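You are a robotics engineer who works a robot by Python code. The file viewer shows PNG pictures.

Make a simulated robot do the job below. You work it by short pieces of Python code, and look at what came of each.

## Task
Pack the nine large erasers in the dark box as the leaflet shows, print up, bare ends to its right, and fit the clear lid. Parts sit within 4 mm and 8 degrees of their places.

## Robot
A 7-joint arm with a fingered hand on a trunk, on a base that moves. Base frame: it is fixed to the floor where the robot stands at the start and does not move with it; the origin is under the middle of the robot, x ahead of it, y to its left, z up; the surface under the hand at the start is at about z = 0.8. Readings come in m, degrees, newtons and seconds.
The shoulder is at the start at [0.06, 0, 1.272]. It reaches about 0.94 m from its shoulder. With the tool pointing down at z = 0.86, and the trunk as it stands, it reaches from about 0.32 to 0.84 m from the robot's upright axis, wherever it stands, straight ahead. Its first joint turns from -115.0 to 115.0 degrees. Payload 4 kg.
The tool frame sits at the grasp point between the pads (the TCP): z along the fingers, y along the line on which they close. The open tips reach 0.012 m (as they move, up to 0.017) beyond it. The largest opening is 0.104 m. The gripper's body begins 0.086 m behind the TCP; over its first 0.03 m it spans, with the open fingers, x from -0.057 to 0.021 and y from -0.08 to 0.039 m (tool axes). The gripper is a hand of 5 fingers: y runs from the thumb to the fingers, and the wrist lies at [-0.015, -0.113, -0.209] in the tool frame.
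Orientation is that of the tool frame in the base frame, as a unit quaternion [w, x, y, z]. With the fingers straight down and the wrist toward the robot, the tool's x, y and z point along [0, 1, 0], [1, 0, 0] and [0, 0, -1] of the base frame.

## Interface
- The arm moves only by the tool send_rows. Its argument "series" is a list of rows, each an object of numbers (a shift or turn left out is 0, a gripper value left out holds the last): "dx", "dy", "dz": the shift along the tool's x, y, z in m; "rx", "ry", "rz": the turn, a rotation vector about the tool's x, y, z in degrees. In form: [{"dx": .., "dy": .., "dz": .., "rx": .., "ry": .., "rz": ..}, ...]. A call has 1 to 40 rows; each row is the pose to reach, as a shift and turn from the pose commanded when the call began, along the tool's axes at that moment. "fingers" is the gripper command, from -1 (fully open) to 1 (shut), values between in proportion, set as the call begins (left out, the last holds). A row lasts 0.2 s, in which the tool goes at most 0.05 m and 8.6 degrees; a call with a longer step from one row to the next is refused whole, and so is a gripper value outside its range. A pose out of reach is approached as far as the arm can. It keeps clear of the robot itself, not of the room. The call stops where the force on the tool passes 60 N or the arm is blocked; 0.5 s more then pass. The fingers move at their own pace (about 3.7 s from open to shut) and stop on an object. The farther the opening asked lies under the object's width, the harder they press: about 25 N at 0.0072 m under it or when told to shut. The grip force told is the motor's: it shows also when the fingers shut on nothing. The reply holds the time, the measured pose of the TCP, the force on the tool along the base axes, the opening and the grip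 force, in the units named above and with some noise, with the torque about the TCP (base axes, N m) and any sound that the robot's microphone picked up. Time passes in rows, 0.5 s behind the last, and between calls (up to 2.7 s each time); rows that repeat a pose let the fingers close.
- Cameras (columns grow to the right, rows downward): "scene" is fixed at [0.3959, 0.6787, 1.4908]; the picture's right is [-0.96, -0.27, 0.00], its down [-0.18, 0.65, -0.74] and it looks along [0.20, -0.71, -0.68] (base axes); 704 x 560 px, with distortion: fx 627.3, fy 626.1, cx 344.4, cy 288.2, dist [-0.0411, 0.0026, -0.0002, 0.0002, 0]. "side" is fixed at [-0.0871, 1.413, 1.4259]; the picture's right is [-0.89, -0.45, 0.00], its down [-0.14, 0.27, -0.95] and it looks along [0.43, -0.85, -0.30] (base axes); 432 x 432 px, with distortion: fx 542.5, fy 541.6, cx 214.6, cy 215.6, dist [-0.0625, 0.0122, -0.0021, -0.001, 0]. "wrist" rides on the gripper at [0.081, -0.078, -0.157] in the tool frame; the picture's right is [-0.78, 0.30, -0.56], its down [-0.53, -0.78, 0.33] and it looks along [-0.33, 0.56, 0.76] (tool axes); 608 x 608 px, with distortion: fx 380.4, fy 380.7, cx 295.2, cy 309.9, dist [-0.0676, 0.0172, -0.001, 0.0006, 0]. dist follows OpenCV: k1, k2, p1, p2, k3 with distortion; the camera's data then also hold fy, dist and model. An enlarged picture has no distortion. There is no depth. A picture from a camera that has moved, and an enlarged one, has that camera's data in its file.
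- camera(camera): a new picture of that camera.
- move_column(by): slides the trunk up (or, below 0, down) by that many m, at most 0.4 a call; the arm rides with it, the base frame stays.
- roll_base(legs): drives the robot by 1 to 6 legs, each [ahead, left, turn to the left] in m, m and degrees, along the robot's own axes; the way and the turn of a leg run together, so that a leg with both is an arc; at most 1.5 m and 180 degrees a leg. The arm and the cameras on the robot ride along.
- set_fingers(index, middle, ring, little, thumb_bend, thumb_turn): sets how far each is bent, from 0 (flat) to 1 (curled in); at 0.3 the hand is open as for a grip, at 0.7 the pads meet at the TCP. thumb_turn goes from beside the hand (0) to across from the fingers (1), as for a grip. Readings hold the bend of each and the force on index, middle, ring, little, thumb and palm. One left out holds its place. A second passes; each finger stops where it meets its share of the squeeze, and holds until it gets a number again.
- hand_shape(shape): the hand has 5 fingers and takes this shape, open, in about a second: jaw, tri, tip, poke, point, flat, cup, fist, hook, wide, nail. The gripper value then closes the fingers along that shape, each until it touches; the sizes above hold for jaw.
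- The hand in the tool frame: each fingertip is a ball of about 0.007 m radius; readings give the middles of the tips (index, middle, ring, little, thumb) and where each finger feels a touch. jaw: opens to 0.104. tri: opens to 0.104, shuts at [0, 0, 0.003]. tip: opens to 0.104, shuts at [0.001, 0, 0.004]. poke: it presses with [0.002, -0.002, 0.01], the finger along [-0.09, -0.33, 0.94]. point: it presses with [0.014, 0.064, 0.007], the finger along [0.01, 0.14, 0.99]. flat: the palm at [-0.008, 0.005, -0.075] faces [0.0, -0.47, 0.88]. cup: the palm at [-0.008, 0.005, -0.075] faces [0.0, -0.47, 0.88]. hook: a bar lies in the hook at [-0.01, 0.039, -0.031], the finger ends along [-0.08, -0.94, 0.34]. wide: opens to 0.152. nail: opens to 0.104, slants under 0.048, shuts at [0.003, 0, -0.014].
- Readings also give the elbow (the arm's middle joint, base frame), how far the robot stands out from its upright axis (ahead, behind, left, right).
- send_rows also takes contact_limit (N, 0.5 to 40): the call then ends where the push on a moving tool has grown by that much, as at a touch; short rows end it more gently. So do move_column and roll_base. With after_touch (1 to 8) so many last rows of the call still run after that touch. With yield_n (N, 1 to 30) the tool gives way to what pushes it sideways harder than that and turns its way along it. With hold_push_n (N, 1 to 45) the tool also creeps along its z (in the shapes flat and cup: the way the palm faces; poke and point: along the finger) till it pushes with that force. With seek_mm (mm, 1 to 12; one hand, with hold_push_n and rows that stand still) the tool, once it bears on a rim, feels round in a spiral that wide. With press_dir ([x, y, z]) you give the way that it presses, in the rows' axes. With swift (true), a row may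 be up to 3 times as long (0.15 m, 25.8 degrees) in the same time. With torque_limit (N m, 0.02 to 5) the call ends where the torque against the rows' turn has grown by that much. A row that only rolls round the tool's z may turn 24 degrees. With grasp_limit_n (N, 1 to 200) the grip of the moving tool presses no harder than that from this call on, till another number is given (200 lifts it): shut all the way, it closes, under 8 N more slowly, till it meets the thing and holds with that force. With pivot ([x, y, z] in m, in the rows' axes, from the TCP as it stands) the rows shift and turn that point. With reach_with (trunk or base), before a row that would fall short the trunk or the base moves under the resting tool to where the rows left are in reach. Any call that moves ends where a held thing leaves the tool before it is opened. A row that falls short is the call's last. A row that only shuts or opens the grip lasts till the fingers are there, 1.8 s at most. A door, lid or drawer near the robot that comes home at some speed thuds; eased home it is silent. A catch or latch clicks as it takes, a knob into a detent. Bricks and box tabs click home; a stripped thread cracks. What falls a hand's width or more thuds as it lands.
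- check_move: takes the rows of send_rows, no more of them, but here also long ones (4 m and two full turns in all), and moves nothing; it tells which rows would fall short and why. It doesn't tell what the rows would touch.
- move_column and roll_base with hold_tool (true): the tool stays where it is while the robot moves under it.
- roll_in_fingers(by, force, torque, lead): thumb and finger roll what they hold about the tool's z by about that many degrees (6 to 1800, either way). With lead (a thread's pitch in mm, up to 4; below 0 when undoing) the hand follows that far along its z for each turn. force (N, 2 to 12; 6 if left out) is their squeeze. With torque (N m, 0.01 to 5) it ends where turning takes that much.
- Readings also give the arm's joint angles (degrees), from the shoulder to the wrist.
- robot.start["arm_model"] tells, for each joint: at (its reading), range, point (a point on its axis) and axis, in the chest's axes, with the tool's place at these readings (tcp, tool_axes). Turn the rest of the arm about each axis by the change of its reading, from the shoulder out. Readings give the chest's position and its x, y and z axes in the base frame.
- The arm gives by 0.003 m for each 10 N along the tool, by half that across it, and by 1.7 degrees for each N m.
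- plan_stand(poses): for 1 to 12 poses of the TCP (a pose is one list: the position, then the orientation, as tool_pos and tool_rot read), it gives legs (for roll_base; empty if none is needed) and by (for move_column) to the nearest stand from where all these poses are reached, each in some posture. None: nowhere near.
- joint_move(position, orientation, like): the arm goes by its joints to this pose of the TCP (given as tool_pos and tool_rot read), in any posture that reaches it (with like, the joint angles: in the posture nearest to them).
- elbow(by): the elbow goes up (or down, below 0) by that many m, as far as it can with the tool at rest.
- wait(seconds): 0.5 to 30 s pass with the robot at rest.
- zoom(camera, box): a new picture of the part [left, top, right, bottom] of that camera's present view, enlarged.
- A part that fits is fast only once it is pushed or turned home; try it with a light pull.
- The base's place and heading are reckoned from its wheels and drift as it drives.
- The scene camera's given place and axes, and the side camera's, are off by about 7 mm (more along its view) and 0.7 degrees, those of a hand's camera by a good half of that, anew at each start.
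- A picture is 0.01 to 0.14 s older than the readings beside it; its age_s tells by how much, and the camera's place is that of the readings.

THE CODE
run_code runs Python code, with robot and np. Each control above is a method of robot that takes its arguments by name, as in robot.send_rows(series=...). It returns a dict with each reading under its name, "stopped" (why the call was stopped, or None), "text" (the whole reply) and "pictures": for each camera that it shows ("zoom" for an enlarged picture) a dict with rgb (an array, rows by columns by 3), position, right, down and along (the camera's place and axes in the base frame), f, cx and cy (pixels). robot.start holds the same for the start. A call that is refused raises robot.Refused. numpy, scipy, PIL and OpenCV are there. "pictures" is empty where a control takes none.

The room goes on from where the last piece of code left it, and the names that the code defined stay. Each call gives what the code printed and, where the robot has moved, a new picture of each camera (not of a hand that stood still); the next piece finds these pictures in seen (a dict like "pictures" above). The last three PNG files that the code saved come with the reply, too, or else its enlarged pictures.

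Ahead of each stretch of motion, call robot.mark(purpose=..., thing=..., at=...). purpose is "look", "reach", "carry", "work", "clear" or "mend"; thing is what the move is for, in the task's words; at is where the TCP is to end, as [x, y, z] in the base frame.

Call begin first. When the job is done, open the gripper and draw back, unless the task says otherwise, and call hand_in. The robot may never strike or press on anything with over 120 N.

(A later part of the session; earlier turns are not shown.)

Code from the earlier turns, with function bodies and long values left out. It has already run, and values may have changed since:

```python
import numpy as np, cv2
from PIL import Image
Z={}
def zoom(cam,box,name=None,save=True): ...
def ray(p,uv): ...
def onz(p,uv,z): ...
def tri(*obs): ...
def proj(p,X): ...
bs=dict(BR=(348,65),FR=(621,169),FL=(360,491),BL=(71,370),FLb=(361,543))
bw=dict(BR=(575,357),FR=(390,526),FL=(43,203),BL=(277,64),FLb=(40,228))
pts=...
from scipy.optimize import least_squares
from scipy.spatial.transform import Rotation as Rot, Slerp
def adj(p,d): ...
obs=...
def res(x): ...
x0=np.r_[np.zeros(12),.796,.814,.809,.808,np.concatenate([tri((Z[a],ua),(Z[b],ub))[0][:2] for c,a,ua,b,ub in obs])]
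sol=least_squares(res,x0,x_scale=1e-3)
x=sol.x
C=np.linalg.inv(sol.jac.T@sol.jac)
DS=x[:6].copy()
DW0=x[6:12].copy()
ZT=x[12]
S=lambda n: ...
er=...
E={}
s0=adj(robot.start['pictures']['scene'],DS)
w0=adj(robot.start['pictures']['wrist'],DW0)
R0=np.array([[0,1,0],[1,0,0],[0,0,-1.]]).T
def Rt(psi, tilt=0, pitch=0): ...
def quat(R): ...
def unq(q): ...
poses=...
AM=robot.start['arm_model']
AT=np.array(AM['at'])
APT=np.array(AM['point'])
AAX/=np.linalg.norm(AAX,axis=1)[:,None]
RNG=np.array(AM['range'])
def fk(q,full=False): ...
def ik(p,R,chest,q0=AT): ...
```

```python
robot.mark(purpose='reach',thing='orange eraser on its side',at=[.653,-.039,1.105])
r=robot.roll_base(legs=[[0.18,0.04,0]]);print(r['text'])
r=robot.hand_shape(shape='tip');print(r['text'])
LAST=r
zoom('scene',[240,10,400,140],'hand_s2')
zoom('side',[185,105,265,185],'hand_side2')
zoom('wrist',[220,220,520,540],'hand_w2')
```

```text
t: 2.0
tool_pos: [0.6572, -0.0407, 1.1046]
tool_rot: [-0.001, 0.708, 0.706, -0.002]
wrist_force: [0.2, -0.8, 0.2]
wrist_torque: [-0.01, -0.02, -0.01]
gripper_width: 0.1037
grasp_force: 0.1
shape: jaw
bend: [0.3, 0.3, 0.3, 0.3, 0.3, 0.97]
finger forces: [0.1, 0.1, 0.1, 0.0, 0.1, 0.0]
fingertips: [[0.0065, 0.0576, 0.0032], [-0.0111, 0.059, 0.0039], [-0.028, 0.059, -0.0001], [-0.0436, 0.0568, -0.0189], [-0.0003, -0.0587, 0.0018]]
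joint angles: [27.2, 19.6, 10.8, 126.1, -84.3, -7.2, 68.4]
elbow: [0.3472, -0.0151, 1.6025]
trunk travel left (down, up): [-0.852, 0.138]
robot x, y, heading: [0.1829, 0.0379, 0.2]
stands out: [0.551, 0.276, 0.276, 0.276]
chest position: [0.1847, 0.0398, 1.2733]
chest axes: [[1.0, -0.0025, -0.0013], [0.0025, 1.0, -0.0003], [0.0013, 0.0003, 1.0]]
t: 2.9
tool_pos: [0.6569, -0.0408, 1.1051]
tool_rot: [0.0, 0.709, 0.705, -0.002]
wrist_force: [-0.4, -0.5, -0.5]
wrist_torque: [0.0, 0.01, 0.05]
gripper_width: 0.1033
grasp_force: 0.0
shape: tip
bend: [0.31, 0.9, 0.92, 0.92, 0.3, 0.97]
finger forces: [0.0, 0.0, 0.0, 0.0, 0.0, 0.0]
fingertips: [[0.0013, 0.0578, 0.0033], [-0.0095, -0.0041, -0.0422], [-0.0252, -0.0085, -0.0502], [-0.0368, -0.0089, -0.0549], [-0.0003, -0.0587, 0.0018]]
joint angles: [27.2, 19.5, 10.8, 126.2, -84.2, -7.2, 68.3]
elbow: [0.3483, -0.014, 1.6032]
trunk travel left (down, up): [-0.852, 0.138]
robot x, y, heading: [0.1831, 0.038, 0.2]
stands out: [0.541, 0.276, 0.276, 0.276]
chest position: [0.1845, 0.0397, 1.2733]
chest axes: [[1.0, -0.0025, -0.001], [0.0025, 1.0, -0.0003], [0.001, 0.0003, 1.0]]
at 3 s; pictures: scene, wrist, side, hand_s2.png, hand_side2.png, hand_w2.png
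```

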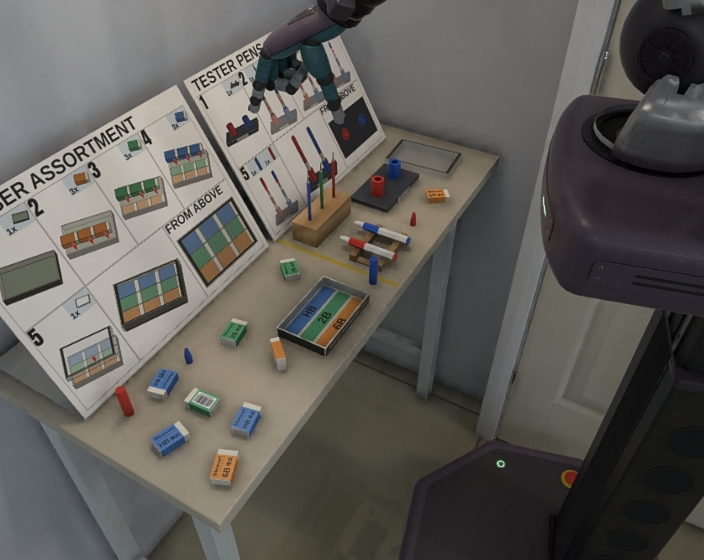

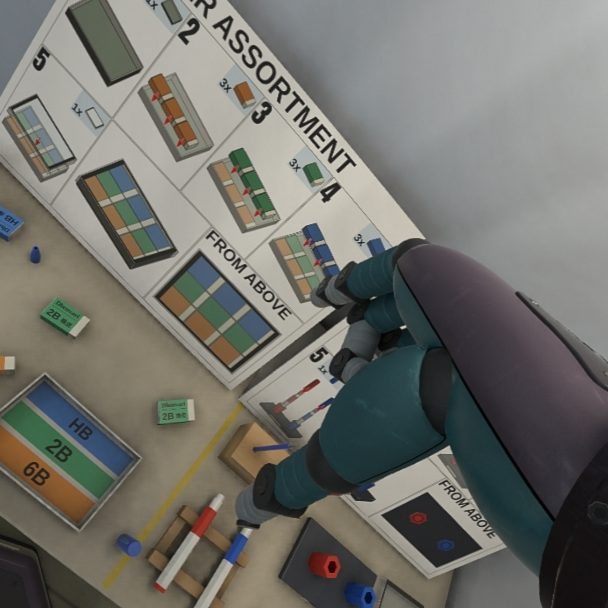

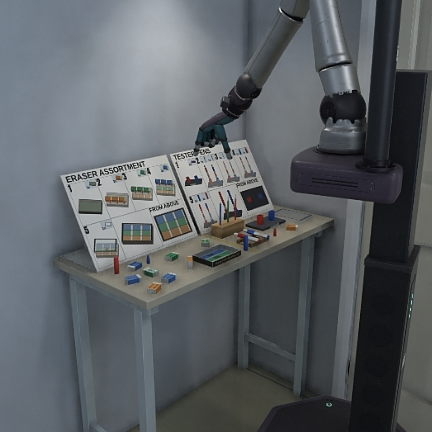

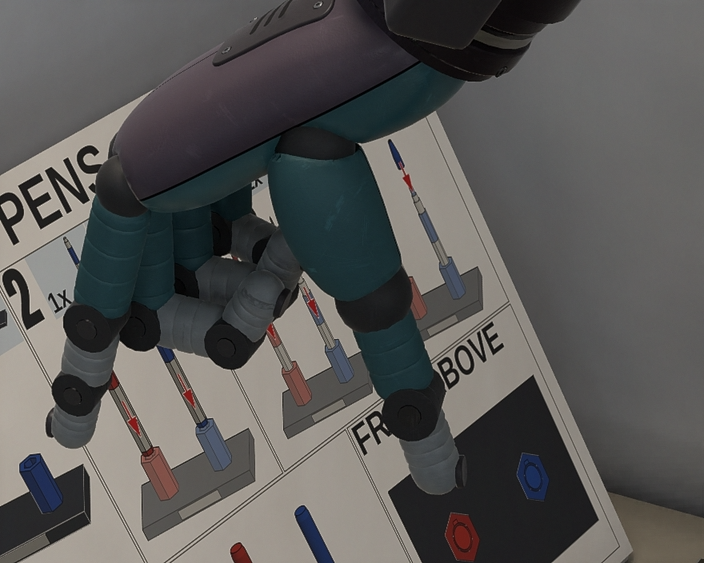

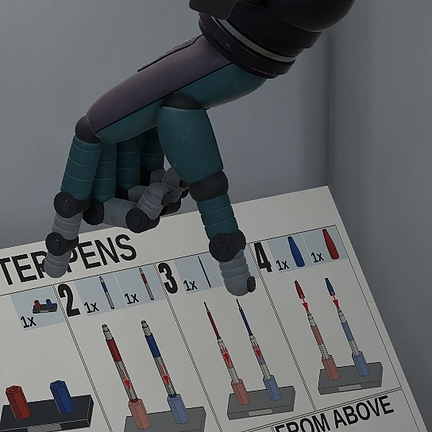

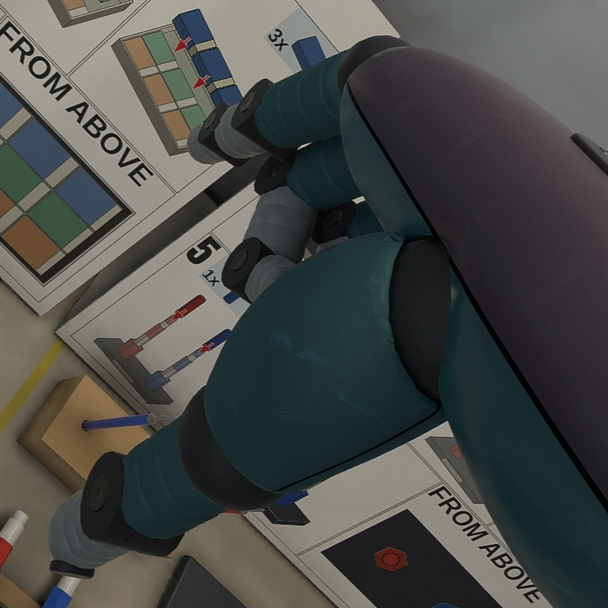

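```python
def pose(r):return np.array(r['tool_pos']),unq(r['tool_rot'])
p,R=pose(LAST)
for n,a,b in(('idx',(74,427),(203,148)),('th',(434,472),(75,540)),('mDIP',(228,348),(240,262)),('mPIP',(133,328),(269,178)),('rPIP',(183,280),(330,222)),('iDIP',(73,393),(210,118)),('tDIP',(408,415),(99,495))):
    X,e=tri((S('hand_s2'),a),(Z['hand_w2'],b));print(n,R.T@(X-p),round(e,4))
def onplane(pic,uv,P0,n):
    o,d=ray(pic,uv);return o+d*((P0-o)@n)/(d@n)
for n,a,xx in(('lPIP',(222,232),-.038),('lDIP',(264,254),-.032),('rDIP',(277,303),-.018)):
    print(n,R.T@(onplane(S('hand_s2'),a,p+R[:,0]*xx,R[:,0])-p))
w=Z['hand_w2'];print(R.T@(w['position']-p),R.T@np.c_[w['right'],w['down'],w['along']])
w=seen['wrist'];print(R.T@(w['position']-p))
for r in(robot.start,LAST):
    a,b=fk(r['joint angles']);Cx=np.array(r['chest axes']).T;print(Cx@a+r['chest position'],r['tool_pos'],np.degrees(Rot.from_matrix(Cx@b@pose(r)[1].T).as_rotvec()))
Z['w1']=seen['wrist'];Z['s1']=seen['scene']
zoom('wrist',[0,370,165,535],'box_w1')
zoom('wrist',[150,235,290,375],'leaf_w1')
zoom('wrist',[20,265,200,445],'e_w1')
```

```text
idx [-0.0017  0.0588  0.0055] 0.0028
th [ 0.0002 -0.0606  0.0017] 0.0032
mDIP [-0.0061  0.0078 -0.0257] 0.0017
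mPIP [-0.0089  0.0386 -0.0258] 0.0032
rPIP [-0.0235  0.0276 -0.0369] 0.0021
iDIP [ 0.0084  0.0542 -0.0119] 0.0018
tDIP [ 0.0092 -0.0545 -0.0201] 0.0024
lPIP [-0.038   0.0208 -0.0483]
lDIP [-0.032   0.0053 -0.0455]
rDIP [-0.018 -0.003 -0.037]
[ 0.0813 -0.0806 -0.1574] [[-0.777  -0.5365 -0.3292]
 [ 0.2983 -0.7743  0.558 ]
 [-0.5543  0.3353  0.7617]]
[ 0.0813 -0.0806 -0.1574]
[ 0.4732 -0.0802  1.1055] [0.4728, -0.0786, 1.1048] [-0.0232 -0.0193  0.0708]
[ 0.6553 -0.0412  1.1064] [0.6569, -0.0408, 1.1051] [ 0.1451 -0.0425  0.1667]
at 3 s; pictures: box_w1.png, leaf_w1.png, e_w1.png
```

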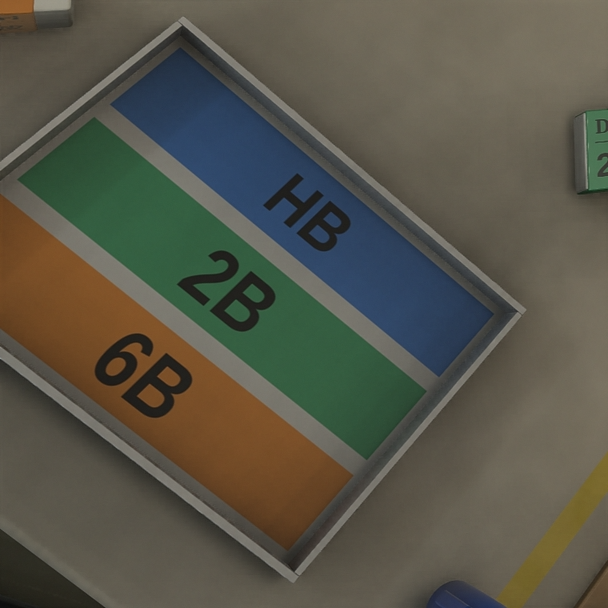

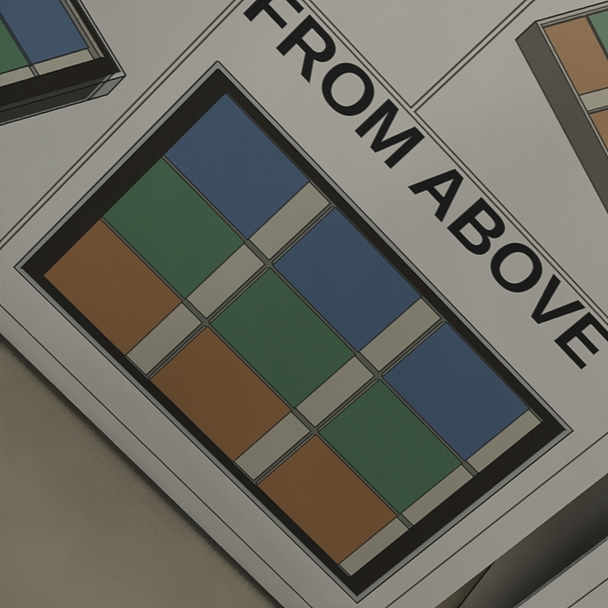

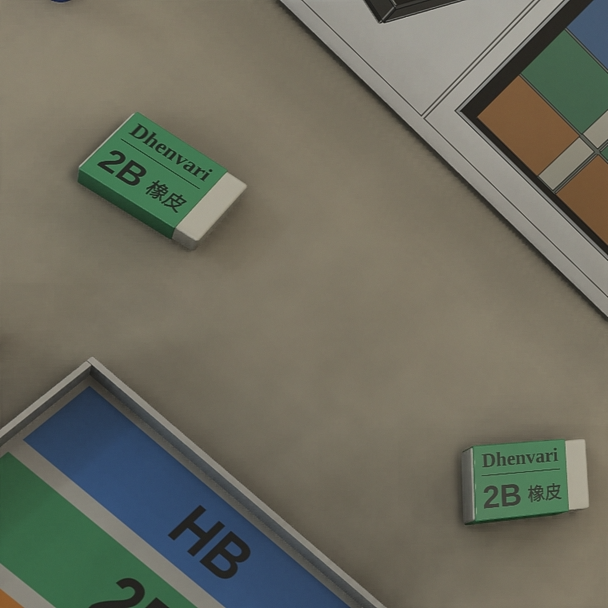

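```python
from scipy.interpolate import BSpline
CMD=list(pose(LAST));LOG=[]
def fing(w):return float(np.clip(1-2*w/0.104,-1,1))
def mkrows(ps,Rs):
    p0,R0_=CMD;rows=[]
    for p,R in zip(ps,Rs):
        d=R0_.T@(p-p0);rv=np.degrees(Rot.from_matrix(R0_.T@R).as_rotvec())
        rows.append(dict(zip(('dx','dy','dz','rx','ry','rz'),map(float,np.r_[d,rv]))))
    return rows
def angs(R):
    # psi,tilt,pitch of Rt
    M=R0.T@R;a=Rot.from_matrix(M).as_euler('ZYX',degrees=True);return np.array([-a[0],-a[1],a[2]])
def plan(way,v=0.2,w=38,acc=0.5,nmin=2):
    # way: control points (pos, (psi,tilt,pitch)); smooth spline from CMD to the last
    C=[np.r_[CMD[0],angs(CMD[1])]]+[np.r_[p,(list(a)+[0,0])[:3]] for p,a in way];C=np.array(C,float)
    k=min(2,len(C)-1);n=len(C);t=np.r_[[0]*k,np.linspace(0,1,n-k+1),[1]*k]
    u=np.linspace(0,1,400);X=BSpline(t,C,k)(u);Rs=Rot.from_matrix([Rt(*a) for a in X[:,3:]])
    dt=np.maximum(np.linalg.norm(np.diff(X[:,:3],axis=0),axis=1)/v,np.degrees((Rs[:-1].inv()*Rs[1:]).magnitude())/w)+1e-9
    s=np.r_[0,np.cumsum(dt)];T=s[-1];N=max(nmin,int(np.ceil((T+min(acc,T))/0.2)))
    tt=np.linspace(0,N*0.2,1000);vel=np.minimum(1,np.minimum(tt+.05,tt[-1]-tt)/acc);c=np.cumsum(vel);c=c/c[-1]*T
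    uu=np.interp(np.interp(np.arange(1,N+1)*0.2,tt,c),s,u);uu[-1]=1;X=BSpline(t,C,k)(uu)
    return list(X[:,:3]),[Rt(*a) for a in X[:,3:]]
def brief(r):
    p,R=pose(r);print('t',r['t'],'stop',r['stopped'],'p',p,'ang',angs(R).round(1),'err',((p-CMD[0])*1000).round(1),'F',r['wrist_force'],'w',r['gripper_width'],'g',r['grasp_force'],'\n   q',r['joint angles'],'tips',r['fingertips'][0],r['fingertips'][4],'ff',r['finger forces'])
def send(ps,Rs,**kw):
    global LAST
    for i in range(0,len(ps),40):
        r=robot.send_rows(series=mkrows(ps[i:i+40],Rs[i:i+40]),**kw);LAST=r;LOG.append(r)
        if r['stopped']:
            CMD[:]=pose(r);print(r['text']);break
        CMD[:]=[np.array(ps[i:i+40][-1]),Rs[i:i+40][-1]]
    brief(r);return r
def go(way,v=0.2,w=38,acc=0.5,nmin=2,hold=0,**kw):
    ps,Rs=plan(way,v,w,acc,nmin);ps+=[ps[-1]]*hold;Rs+=[Rs[-1]]*hold
    return send(ps,Rs,**kw)
def chk(way,**kw):
    ps,Rs=plan(way,**kw);st=int(np.ceil(len(ps)/40));ps=ps[::-1][::st][::-1];Rs=Rs[::-1][::st][::-1]
    print(len(ps)*st,robot.check_move(series=mkrows(ps,Rs))['text'])
print(angs(Rt(-57,-37,3)))
way=[([.6476,.1245,.95],(-57,-37)),([.6476,.1245,.865],(-57,-37))]
chk(way);chk(way+[([.6,.06,.88],(-80,10)),([.581,.033,.81],(-104.7,53))])
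robot.mark(purpose='reach',thing='orange eraser on its side',at=[.648,.125,.818])
r=go([([.65,.10,.97],(-45,-28)),way[1]],fingers=fing(.058));print(r['text'],r['pictures'].keys())
```

```text
[-57. -37.   3.]
13 every row is in reach
fingertips at the last pose, as now bent (base frame): [[0.68, 0.078, 0.864], [0.616, 0.11, 0.894], [0.599, 0.104, 0.89], [0.589, 0.099, 0.888], [0.615, 0.175, 0.864]]
26 every row is in reach
fingertips at the last pose, as now bent (base frame): [[0.563, -0.022, 0.808], [0.608, 0.03, 0.843], [0.606, 0.035, 0.861], [0.603, 0.036, 0.872], [0.593, 0.091, 0.809]]
t 6.6 stop None p [0.6438 0.1268 0.865 ] ang [-56.8 -36.8   0.3] err [-3.8  2.3  0. ] F [-0.2, 1.0, 0.0] w 0.0559 g 0.0 
   q [-26.3, 75.0, -1.0, 120.2, 36.4, -61.4, 64.3] tips [0.0004, 0.0362, 0.0033] [-0.0001, -0.0373, 0.0027] ff [0.1, 0.0, 0.0, 0.0, 0.0, 0.1]
t: 6.6
tool_pos: [0.6438, 0.1268, 0.865]
tool_rot: [-0.093, 0.909, 0.272, 0.302]
wrist_force: [-0.2, 1.0, 0.0]
wrist_torque: [0.01, 0.02, -0.01]
gripper_width: 0.0559
grasp_force: 0.0
shape: tip
bend: [0.47, 0.93, 0.95, 0.96, 0.49, 1.0]
finger forces: [0.1, 0.0, 0.0, 0.0, 0.0, 0.1]
fingertips: [[0.0004, 0.0362, 0.0033], [-0.0088, -0.0038, -0.0467], [-0.0252, -0.0075, -0.0554], [-0.0371, -0.008, -0.0624], [-0.0001, -0.0373, 0.0027]]
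joint angles: [-26.3, 75.0, -1.0, 120.2, 36.4, -61.4, 64.3]
elbow: [0.545, 0.1868, 1.3597]
joints allow a turn about the tool's z of: [230.0, -90.0]
trunk travel left (down, up): [-0.852, 0.138]
robot x, y, heading: [0.183, 0.0379, 0.2]
stands out: [0.494, 0.276, 0.276, 0.276]
chest position: [0.1842, 0.0429, 1.2715]
chest axes: [[1.0, -0.0025, -0.0014], [0.0025, 1.0, -0.0013], [0.0014, 0.0013, 1.0]] dict_keys([])
at 7 s; pictures: scene, wrist, side
```

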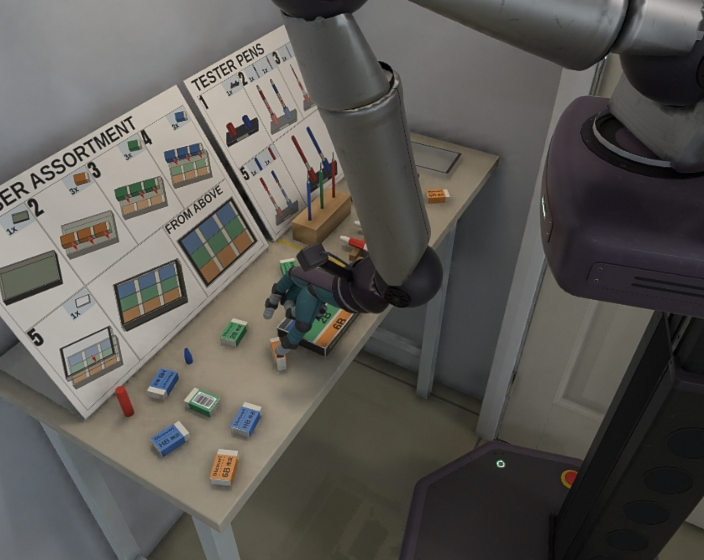

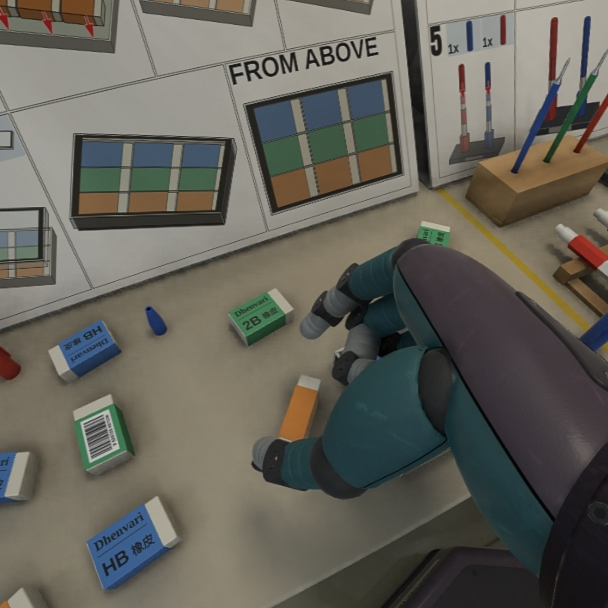

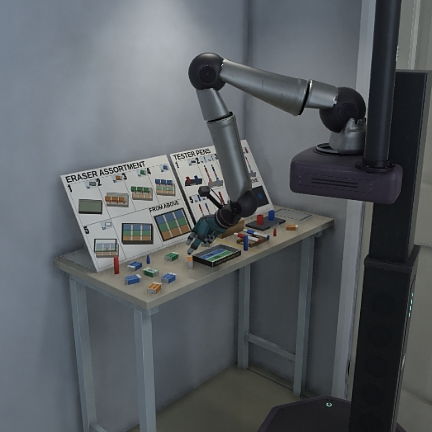

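```python
from scipy.ndimage import map_coordinates, gaussian_filter
Z['w2']=seen['wrist'];Z['s2']=seen['scene'];Z['w0']=robot.start['pictures']['wrist'];Z['s0']=robot.start['pictures']['scene']
R2=LAST
zoom('wrist',[30,300,220,490],'w2a',0);zoom('wrist',[60,470,195,605],'w2b',0);zoom('wrist',[200,275,410,485],'w2c');zoom('wrist',[230,50,420,240],'w2d');zoom('scene',[225,280,343,375],'s2a')
p,R=pose(LAST);w=seen['wrist'];print(R.T@(w['position']-p),R.T@np.c_[w['right'],w['down'],w['along']])
a,b=fk(LAST['joint angles']);Cx=np.array(LAST['chest axes']).T;print(Cx@a+LAST['chest position'])
for k in('w2','w2a','w2b','w2c','w2d'):print(Z[k]['position'],Z[k]['along'])
```

```text
[ 0.0812 -0.0777 -0.157 ] [[-0.7762 -0.5364 -0.3313]
 [ 0.297  -0.7746  0.5584]
 [-0.5562  0.3351  0.7604]]
[0.6438 0.1277 0.8662]
[0.5771 0.1749 1.0397] [ 0.4646 -0.3579 -0.8099]
[0.5771 0.1749 1.0397] [ 0.4646 -0.3579 -0.8099]
[0.5771 0.1749 1.0397] [ 0.4646 -0.3579 -0.8099]
[0.5771 0.1749 1.0397] [ 0.4646 -0.3579 -0.8099]
[0.5771 0.1749 1.0397] [ 0.4646 -0.3579 -0.8099]
at 7 s; pictures: w2c.png, w2d.png, s2a.png
```

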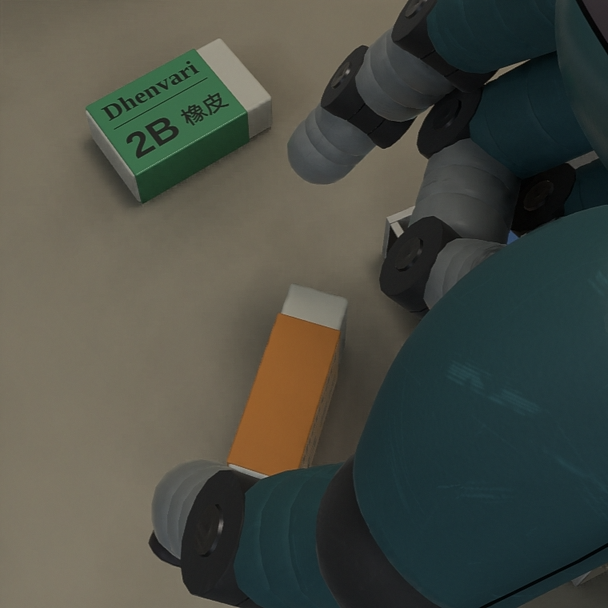

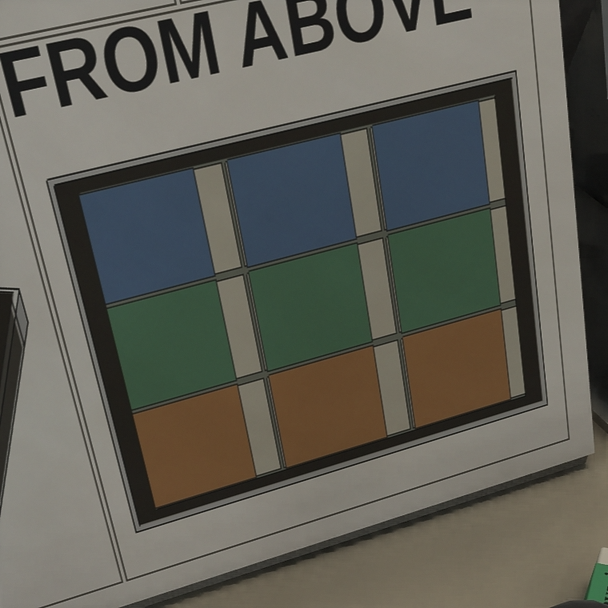

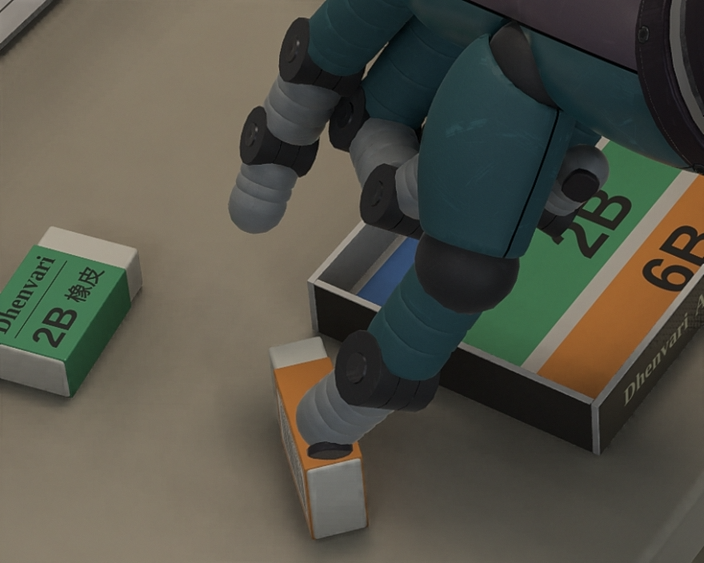

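```python
EL=.042
def isc(c,col):
    r,g,b=c[...,0]+1,c[...,1]+1,c[...,2]+1
    if col=='O':return (r>1.35*g)&(g>1.35*b)&(r>30)
    if col=='G':return (g>1.35*r)&(g>1.22*b)&(g>22)
    if col=='B':return (b>1.6*r)&(b>1.27*g)&(b>30)
def img(p):
    if '_f' not in p:p['_f']=gaussian_filter(p['rgb'].astype(np.float32),(.7,.7,0))
    return p['_f']
def samp(I,uv):return np.stack([map_coordinates(I[...,c],[uv[...,1],uv[...,0]],order=1,mode='nearest') for c in range(3)],-1)
def er_edges(d):
    LS,W,T=d;x0=-EL/2;x1=x0+LS;c=[(W/2,T/2),(-W/2,T/2),(-W/2,-T/2),(W/2,-T/2)];out=[]
    for i in range(4):
        a,b=c[i],c[(i+1)%4]
        out+=[[(x0,*a),(x0,*b)],[(x1,*a),(x1,*b)],[(x0,*a),(x1,*a)]]
    return np.array(out)
FN=np.array([[0,0,1],[0,-1,0],[0,0,-1],[0,1,0.]])
def er_vis(d,camo,col):
    LS,W,T=d;fc=FN*[0,W/2,T/2]+[-EL/2+LS/2,0,0];cs=[(camo-fc[i])@FN[i]/np.linalg.norm(camo-fc[i]) for i in range(4)];v=[c>0 for c in cs];out=[]
    for i in range(4):
        if cs[i]>.25:out+=[(3*i,fc[i],col),(3*i+1,fc[i],col)]
        if v[i]!=v[i-1]:out+=[(3*i+2,fc[i] if v[i] else fc[i-1],col)]
        elif v[i] and min(cs[i],cs[i-1])>.15:out+=[(3*i+2,fc[i],col.lower())]
    return out
def rect(u0,u1,v0,v1,z):return [[(u0,v0,z),(u1,v0,z)],[(u1,v0,z),(u1,v1,z)],[(u1,v1,z),(u0,v1,z)],[(u0,v1,z),(u0,v0,z)]]
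def box_edges(d):
    L,W,H,t,fz,sl,sw,sp=d
    e=rect(-L/2,L/2,-W/2,W/2,H)+rect(-L/2+t,L/2-t,-W/2+t,W/2-t,H)
    for j in(-1,0,1):e+=rect(-sl/2,sl/2,j*sp-sw/2,j*sp+sw/2,fz)
    return np.array(e)
STRIPES='OGB'
def box_vis(d,camo,col):
    e=box_edges(d);out=[]
    for i in range(4):out+=[(i,e[i+4].mean(0),'rim'),(i+4,e[i].mean(0),'rim')]
    for j,c in enumerate('OGB'):
        if c in STRIPES:out+=[(8+4*j+i,np.array([0,(j-1)*d[7],d[4]]),c) for i in range(4)]
    return out
def find(pic,I,P0,P1,Pin,typ,win):
    a,b=proj(pic,[P0,P1])
    if min((P0-pic['position'])@pic['along'],(P1-pic['position'])@pic['along'])<.03:return None
    n=int(np.clip(np.linalg.norm(b-a)/9,2,40));t=np.linspace(.1,.9,n) if np.linalg.norm(P1-P0)<.06 else np.linspace(.04,.96,n)
    uv=proj(pic,P0+t[:,None]*(P1-P0));d=(b-a)/np.linalg.norm(b-a);nn=np.array([-d[1],d[0]])
    if (proj(pic,Pin)[0]-proj(pic,(P0+P1)/2)[0])@nn>0:nn=-nn
    ok=(uv>6).all(1)&(uv[:,0]<I.shape[1]-6)&(uv[:,1]<I.shape[0]-6);uv=uv[ok];t=t[ok]
    if not len(t):return None
    s=np.arange(-win-3,win+3.01,.5)
    pr=sum(samp(I,uv[:,None]+s[None,:,None]*nn+k*d) for k in(-3,-1.5,0,1.5,3))/5
    g=np.zeros(pr.shape);g[:,2:-2]=pr[:,4:]-pr[:,:-4];m=np.linalg.norm(g,axis=2);ci=np.roll(pr,5,1);co=np.roll(pr,-5,1)
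    if typ in'OGB':val=isc(ci,typ)&~isc(co,typ)
    elif typ in'ogb':val=isc(ci,typ.upper())&isc(co,typ.upper())&(np.linalg.norm(ci-co,axis=2)>12)
    elif typ=='rim':
        ci=np.roll(pr,4,1);val=(g.sum(2)<-12)&(ci.min(2)>85)&(np.ptp(ci,axis=2)<.2*ci.max(2))
    elif typ=='dark':val=(g.sum(2)>15)&(np.roll(pr,3,1).max(2)<75)
    else:val=np.ones(m.shape,bool)
    pk=(m>=np.roll(m,1,1))&(m>=np.roll(m,-1,1));sc=m*val*pk*(np.abs(s)<=win)*np.exp(-.5*(s/win)**2)*(m>7)
    j=sc.argmax(1);i=np.arange(len(j));ok=sc[i,j]>0;j=np.clip(j,1,len(s)-2)
    den=m[i,j-1]-2*m[i,j]+m[i,j+1];off=s[j]+.25*(m[i,j-1]-m[i,j+1])/np.where(den<-1e-6,den,-1e9)
    if not ok.any():return None
    return t[ok],(uv+off[:,None]*nn)[ok],nn
def Rz(a):return Rot.from_euler('z',a,degrees=True).as_matrix()
def Rx(a):return Rot.from_euler('x',a,degrees=True).as_matrix()
# state: V[name]=parameter vector
V={'zt':np.array([ZT]),'ed':np.array([.0336,.026,.0133]),'bd':np.array([.1337,.0852,.018,.0015,.0015,.126,.0215,.0267]),'box':np.array([.6072,.0259,np.radians(-104.7)]),'scene':DS.copy()}
ROLL={k:0 for k in E};ROLL['O2']=90;ROLL['G3']=180;INBOX=set()
for k in E:V[k]=np.r_[E[k][0][:2],np.radians(E[k][1])]
def opose(k,V):
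    v=V[k]
    if len(v)==6:return v[:3],Rot.from_rotvec(v[3:]).as_matrix()
    if k in('box','lid'):return np.r_[v[:2],V['zt'][0]],Rz(np.degrees(v[2]))
    h=V['ed'][1 if ROLL[k]%180 else 2]/2+(V['bd'][4] if k in INBOX else 0)
    return np.r_[v[:2],V['zt'][0]+h],Rz(np.degrees(v[2]))@Rx(ROLL[k])
def model(k):return (box_edges,box_vis,'bd') if k=='box' else (lid_edges,lid_vis,'ld') if k=='lid' else (er_edges,er_vis,'ed')
def wedges(k,V):
    p,R=opose(k,V);f,_,d=model(k);return f(V[d])@R.T+p
def collect(views,objs,win):
    M=[]
    for im,ck in views:
        I=img(Z[im]);pic=adj(Z[im],V[ck])
        for k in objs:
            p,R=opose(k,V);ed=wedges(k,V);_,vis,d=model(k);rows=[]
            for i,pin,typ in vis(V[d],R.T@(pic['position']-p),k[0]):
                f=find(pic,I,ed[i,0],ed[i,1],R@pin+p,typ,win)
                if f is not None:rows.append(np.c_[np.full(len(f[0]),i),f[0],f[1],np.tile(f[2],(len(f[0]),1))])
            if rows:M.append((im,ck,k,np.vstack(rows)))
    return M
def fit(views,objs,free,wins=(20,10,5,3),prior=None,points=(),verbose=True):
    global MATCH
    start={k:V[k].copy() for k in free}
    for win in wins:
        M=collect(views,objs,win);sz=np.cumsum([0]+[len(V[k]) for k in free])
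        def f(x):
            U=dict(V);U.update({k:x[sz[i]:sz[i+1]] for i,k in enumerate(free)});ed={k:wedges(k,U) for k in objs};pics={im:adj(Z[im],U[ck]) for im,ck in views};r=[]
            for im,ck,k,m in M:
                e=ed[k][m[:,0].astype(int)];X=e[:,0]+m[:,1:2]*(e[:,1]-e[:,0]);r.append(((proj(pics[im],X)-m[:,2:4])*m[:,4:6]).sum(1))
            r=np.concatenate(r) if r else np.zeros(0);f.r=r;c=max(1,win/4);r=np.sign(r)*c*np.sqrt(np.log1p((r/c)**2))/2
            ex=[(U[k]-start[k])/np.where(np.arange(len(U[k]))>=(3 if len(U[k])==6 else 2),.2,.01) for k in free]
            for im,ck,k,Xo,uv in points:
                p,R=opose(k,U) if k else (0,np.eye(3));ex.append(proj(adj(Z[im],U[ck]),R@np.array(Xo)+p)[0]-uv)
            return np.concatenate([r]+ex+([prior(U)] if prior else []))
        s=least_squares(f,np.concatenate([V[k] for k in free]),x_scale=1e-3,max_nfev=25);f(s.x)
        for i,k in enumerate(free):V[k]=s.x[sz[i]:sz[i+1]].copy()
    MATCH=M
    if verbose:print('n',len(f.r),'med res',np.median(np.abs(f.r)).round(2),'inl',(np.abs(f.r)<1.5).mean().round(2))
    return s
def overlay(im,ck,objs,name=None,extra=()):
    pic=adj(Z[im],V[ck]);I=np.ascontiguousarray(np.clip(Z[im]['rgb']*1.35,0,255).astype(np.uint8))
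    for k in objs:
        p,R=opose(k,V);ed=wedges(k,V);_,vis,d=model(k)
        for i,_,_ in vis(V[d],R.T@(pic['position']-p),k[0]):
            if ((ed[i]-pic['position'])@pic['along']).min()<.03:continue
            a,b=np.clip(proj(pic,ed[i])*16,-1e6,1e6).astype(int);cv2.line(I,tuple(map(int,a)),tuple(map(int,b)),(255,0,255),1,cv2.LINE_AA,4)
    for X,rad in extra:
        c=proj(pic,X)[0];cv2.circle(I,tuple(map(int,c*16)),int(16*rad*pic['f']/((X-pic['position'])@pic['along'])),(255,255,0),1,cv2.LINE_AA,4)
    Image.fromarray(I).save((name or im+'_o')+'.png')
V['c0']=DW0.copy();V['c1']=np.zeros(6);V['c2']=np.zeros(6)
sv=[(n,'scene') for n in('box_s','lid_s','e1_s','e2_s','e3_s','e4_s')];ALL=list(E)+['box']
v0=[(n,'c0') for n in('box_w','e1_w','lid_w','hand_w')];v1=[('box_w1','c1'),('e_w1','c1')];v2=[(n,'c2') for n in('w2a','w2b','w2c')]
fit(sv,ALL,ALL,wins=(6,3))
cp=lambda *ks:(lambda U:np.concatenate([U[k]/np.r_[[.003]*3,[.006]*3] for k in ks]))
fit([('w1','c1')],ALL,['c1'],wins=(8,4),prior=cp('c1'));fit(v1,ALL,['c1'],wins=(10,5),prior=cp('c1'))
fit([('w2','c2')],list(E),['c2'],wins=(12,6,3),prior=cp('c2'));fit(v2,list(E),['c2'],wins=(10,5),prior=cp('c2'))
print(V['c1'],V['c2'])
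fit(sv+v0+v1+v2,ALL,ALL+['zt','ed','bd','scene','c0','c1','c2'],wins=(6,3,2.5),prior=lambda U:np.r_[cp('c0','c1','c2')(U),cp('scene')(U)*.6]*3)
for k in V:print(k,V[k])
overlay('box_w1','c1',ALL);overlay('w2a','c2',ALL);overlay('box_s','scene',ALL)
```

```text
n 1560 med res 0.68 inl 0.88
n 190 med res 0.51 inl 0.98
n 812 med res 0.77 inl 0.7
n 119 med res 0.34 inl 1.0
n 400 med res 0.54 inl 0.94
[ 0.0045  0.0004 -0.0002 -0.0015 -0.002   0.0013] [ 0.0033  0.0047 -0.0011 -0.0072 -0.0016 -0.0026]
n 3779 med res 0.08 inl 1.0
zt [0.7974]
ed [0.0337 0.0261 0.0138]
bd [0.1341 0.0857 0.0181 0.0019 0.0024 0.1251 0.0225 0.0272]
box [ 0.6041  0.0256 -1.8282]
scene [-0.0002 -0.0026  0.0005  0.0035 -0.0003 -0.0094]
O1 [ 0.6482  0.3121 -1.4173]
B3 [ 0.648   0.2381 -1.6321]
B2 [ 0.7316  0.2921 -2.1418]
B1 [0.7827 0.214  1.558 ]
G3 [ 0.7165  0.2279 -0.1805]
G1 [ 0.7242  0.0955 -1.6506]
O2 [ 0.6445  0.1238 -0.9997]
G2 [ 0.6904 -0.062  -1.0328]
O3 [ 0.4854 -0.3399 -2.7713]
c0 [-0.0014 -0.0005  0.0001 -0.0019 -0.0001  0.0022]
c1 [ 0.0011 -0.0003  0.     -0.0008 -0.002   0.001 ]
c2 [ 0.0008  0.0018 -0.0004  0.0003  0.0016 -0.0004]
at 7 s; pictures: box_w1_o.png, w2a_o.png, box_s_o.png
```

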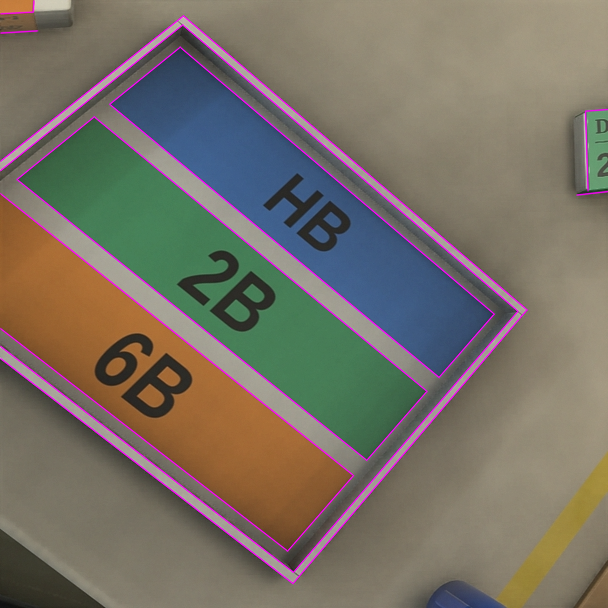

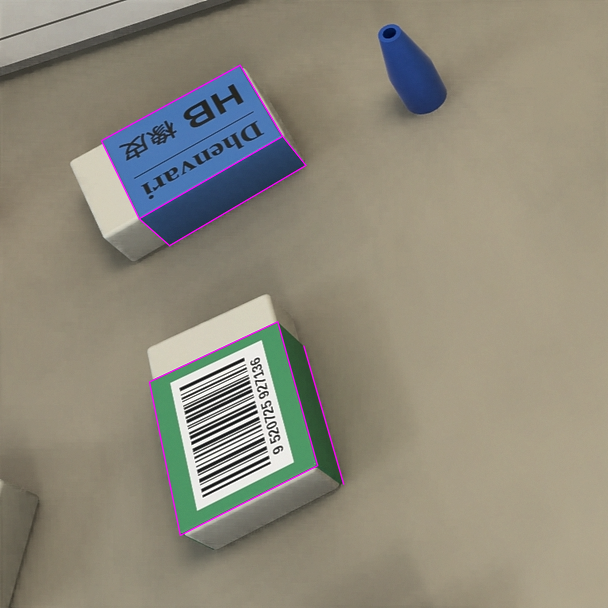

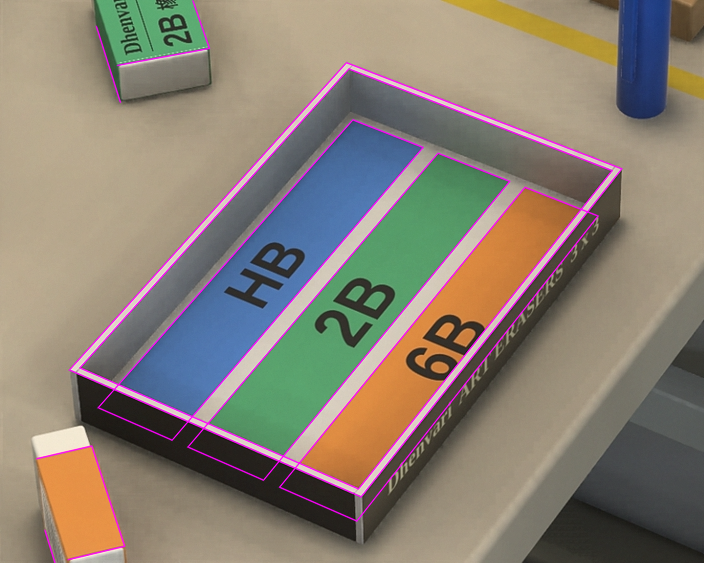

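```python
def cam(im,ck):return adj(Z[im],V[ck])
def camR(p):
    U,_,Vt=np.linalg.svd(np.c_[p['right'],p['down'],p['along']]);return U@Vt
w=cam('w2c','c2');s=cam('s2a','scene');p,R=pose(R2)
Xi,e=tri((w,(322,150)),(s,(257,206)));print(R.T@(Xi-p),e,R2['fingertips'][0])
Xt,e=tri((w,(195,503)),(s,(328,421)));print(R.T@(Xt-p),e,R2['fingertips'][4])
for n,a,b in(('mDIP',(408,255),(376,196)),('mPIP',(447,116),(346,114))):
    X,e=tri((w,a),(s,b));print(n,R.T@(X-p),e)
po,Ro=opose('O2',V);print(Ro.T@(onz(w,(318,291),V['zt'][0]+.0255)-po))
po,Ro=opose('G3',V);print(Ro.T@(onz(cam('w2a','c2'),(209,321),V['zt'][0]+.0133)-po))
po,Ro=opose('B1',V);print(Ro.T@(onz(cam('w2a','c2'),(88,200),V['zt'][0]+.0133)-po))
ex=[(Xi,.007),(Xt,.008)]
overlay('w2c','c2',['O2','G1'],extra=ex);overlay('s2a','scene',['O2','G1'],extra=ex)
```

```text
[-0.0017  0.0359  0.0056] 7.251377684401522e-05 [0.0004, 0.0362, 0.0033]
[-0.0015 -0.0358  0.0066] 0.000515771487065592 [-0.0001, -0.0373, 0.0027]
mDIP [-0.0041  0.0037 -0.0293] 0.000106697957940006
mPIP [-0.0036  0.0313 -0.0302] 0.00015701798973513016
[ 0.0203  0.0124 -0.0002]
[ 0.0203  0.0002 -0.0064]
[0.0203 0.0006 0.0064]
at 7 s; pictures: w2c_o.png, s2a_o.png
```

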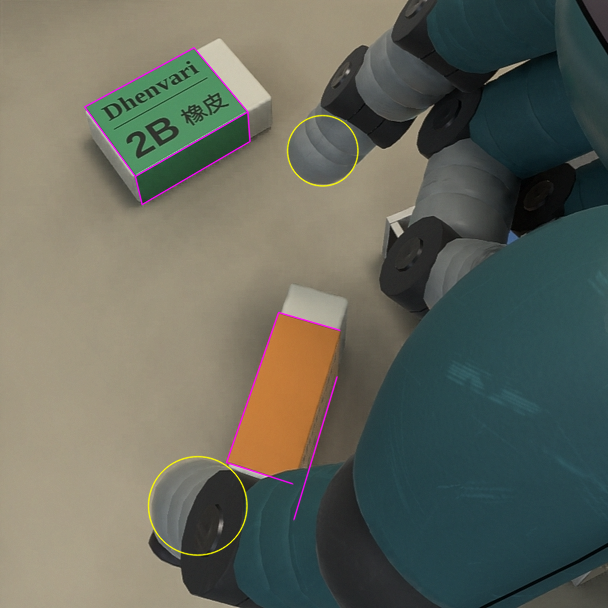

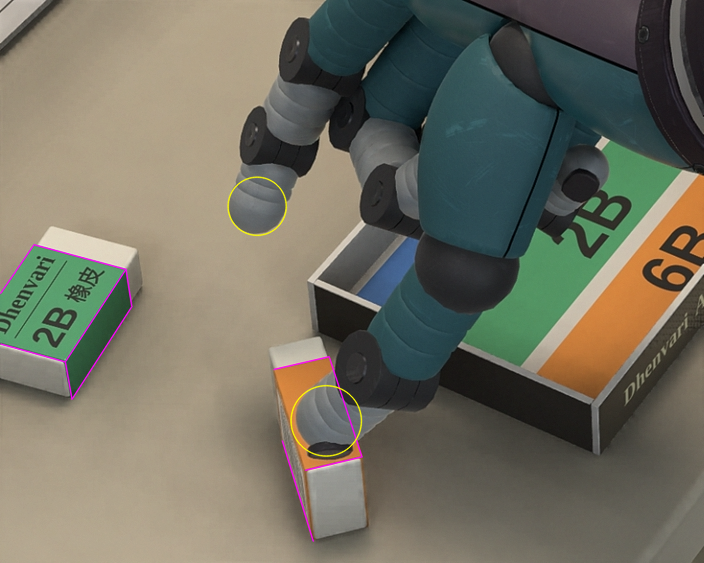

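```python
RCT=Rot.from_matrix([pose(r)[1].T@camR(Z[k]) for r,k in((robot.start,'w0'),(R2,'w2'))]).mean().as_matrix()
w=cam('w2c','c2');Rtt=camR(w)@RCT.T;pt=Xi-Rtt@np.array(R2['fingertips'][0]);PCT=Rtt.T@(w['position']-pt);print(PCT)
PCT=(PCT*2+np.array([.0812,-.078,-.157]))/3
def vtool(im,ck):
    w=cam(im,ck);R=camR(w)@RCT.T;return w['position']-R@PCT,R
print(vtool('w2c','c2')[0],angs(vtool('w2c','c2')[1]),R2['tool_pos'])
CMD[:]=vtool('w2c','c2')
PIN=np.array([.0002,-.0005,.0032])
NV=[2]
def zbox(camn,X,half):
    base=Z['s0'] if camn=='scene' else Z['wcur'];pic=adj(base,V['scene' if camn=='scene' else 'c'])
    u,v=proj(pic,X)[0];H,W=base['rgb'].shape[:2];hx=half*W/H
    u=np.clip(u,hx,W-hx);v=np.clip(v,half,H-half);return [u-hx,v-half,u+hx,v+half]
def locate(objs,zs=(),setcmd=True):
    Z['wcur']=robot.camera(camera='wrist')['pictures']['wrist'];V['c']=np.zeros(6)
    fit([('wcur','c')],objs,['c'],wins=(10,5,2.5),prior=cp('c'),verbose=not zs)
    vs=[('wcur','c')]
    for i,(X,h) in enumerate(zs):zoom('wrist',zbox('wrist',X,h),'wz%d'%i,0);vs.append(('wz%d'%i,'c'))
    if zs:fit(vs,objs,['c'],wins=(5,2.5),prior=cp('c'))
    p,R=vtool('wcur','c');print('c',(V['c'][:3]*1000).round(1),np.degrees(V['c'][3:]).round(2),'vis tool',p,angs(R).round(2),'vis-CMD',((p-CMD[0])*1000).round(1),'vis-read',((p-LAST['tool_pos'])*1000).round(1))
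    if setcmd:CMD[:]=p,R
    return vs
po,Ro=opose('O2',V);h=np.degrees(V['O2'][2]);Rg=Rt(h,-40);pg=po+Ro@[0,.004,.0015]-Rg@PIN;print(pg)
go([(pg,(h,-40))],v=.08)
vs=locate(list(E),[(po,100)],setcmd=False)
zoom('scene',zbox('scene',po,47),'sz',0)
def tips():
    p,R=vtool('wcur','c');return [(p+R@LAST['fingertips'][0],.007),(p+R@LAST['fingertips'][4],.0078)]
print([Ro.T@(X-po) for X,_ in tips()])
overlay('wz0','c',['O2'],extra=tips());overlay('sz','scene',['O2'],extra=tips())
```

```text
[ 0.0845 -0.0783 -0.1581]
[0.6439 0.1273 0.8628] [-56.7235 -36.8359   0.2718] [0.6438, 0.1268, 0.865]
[0.6417 0.1213 0.8167]
t 8.2 stop None p [0.6438 0.119  0.8189] ang [-57.3 -40.3  -0.1] err [ 2.1 -2.3  2.2] F [-0.3, -0.5, -0.2] w 0.0559 g 0.2 
   q [-25.2, 85.3, -0.8, 113.6, 34.4, -67.0, 68.9] tips [0.0004, 0.0362, 0.0033] [-0.0001, -0.0373, 0.0027] ff [0.0, 0.0, 0.0, 0.0, 0.1, 0.0]
n 216 med res 0.16 inl 1.0
c [ 2.1  1.2 -2. ] [-0.14  0.07  0.06] vis tool [0.6438 0.1203 0.8159] [-57.42 -40.09  -0.05] vis-CMD [ 2.1 -1.  -0.8] vis-read [-0.   1.3 -3. ]
[array([0.0387, 0.0033, 0.0002]), array([-0.0348,  0.0033,  0.0007])]
at 8 s; pictures: scene, wrist, side, wz0_o.png, sz_o.png
```

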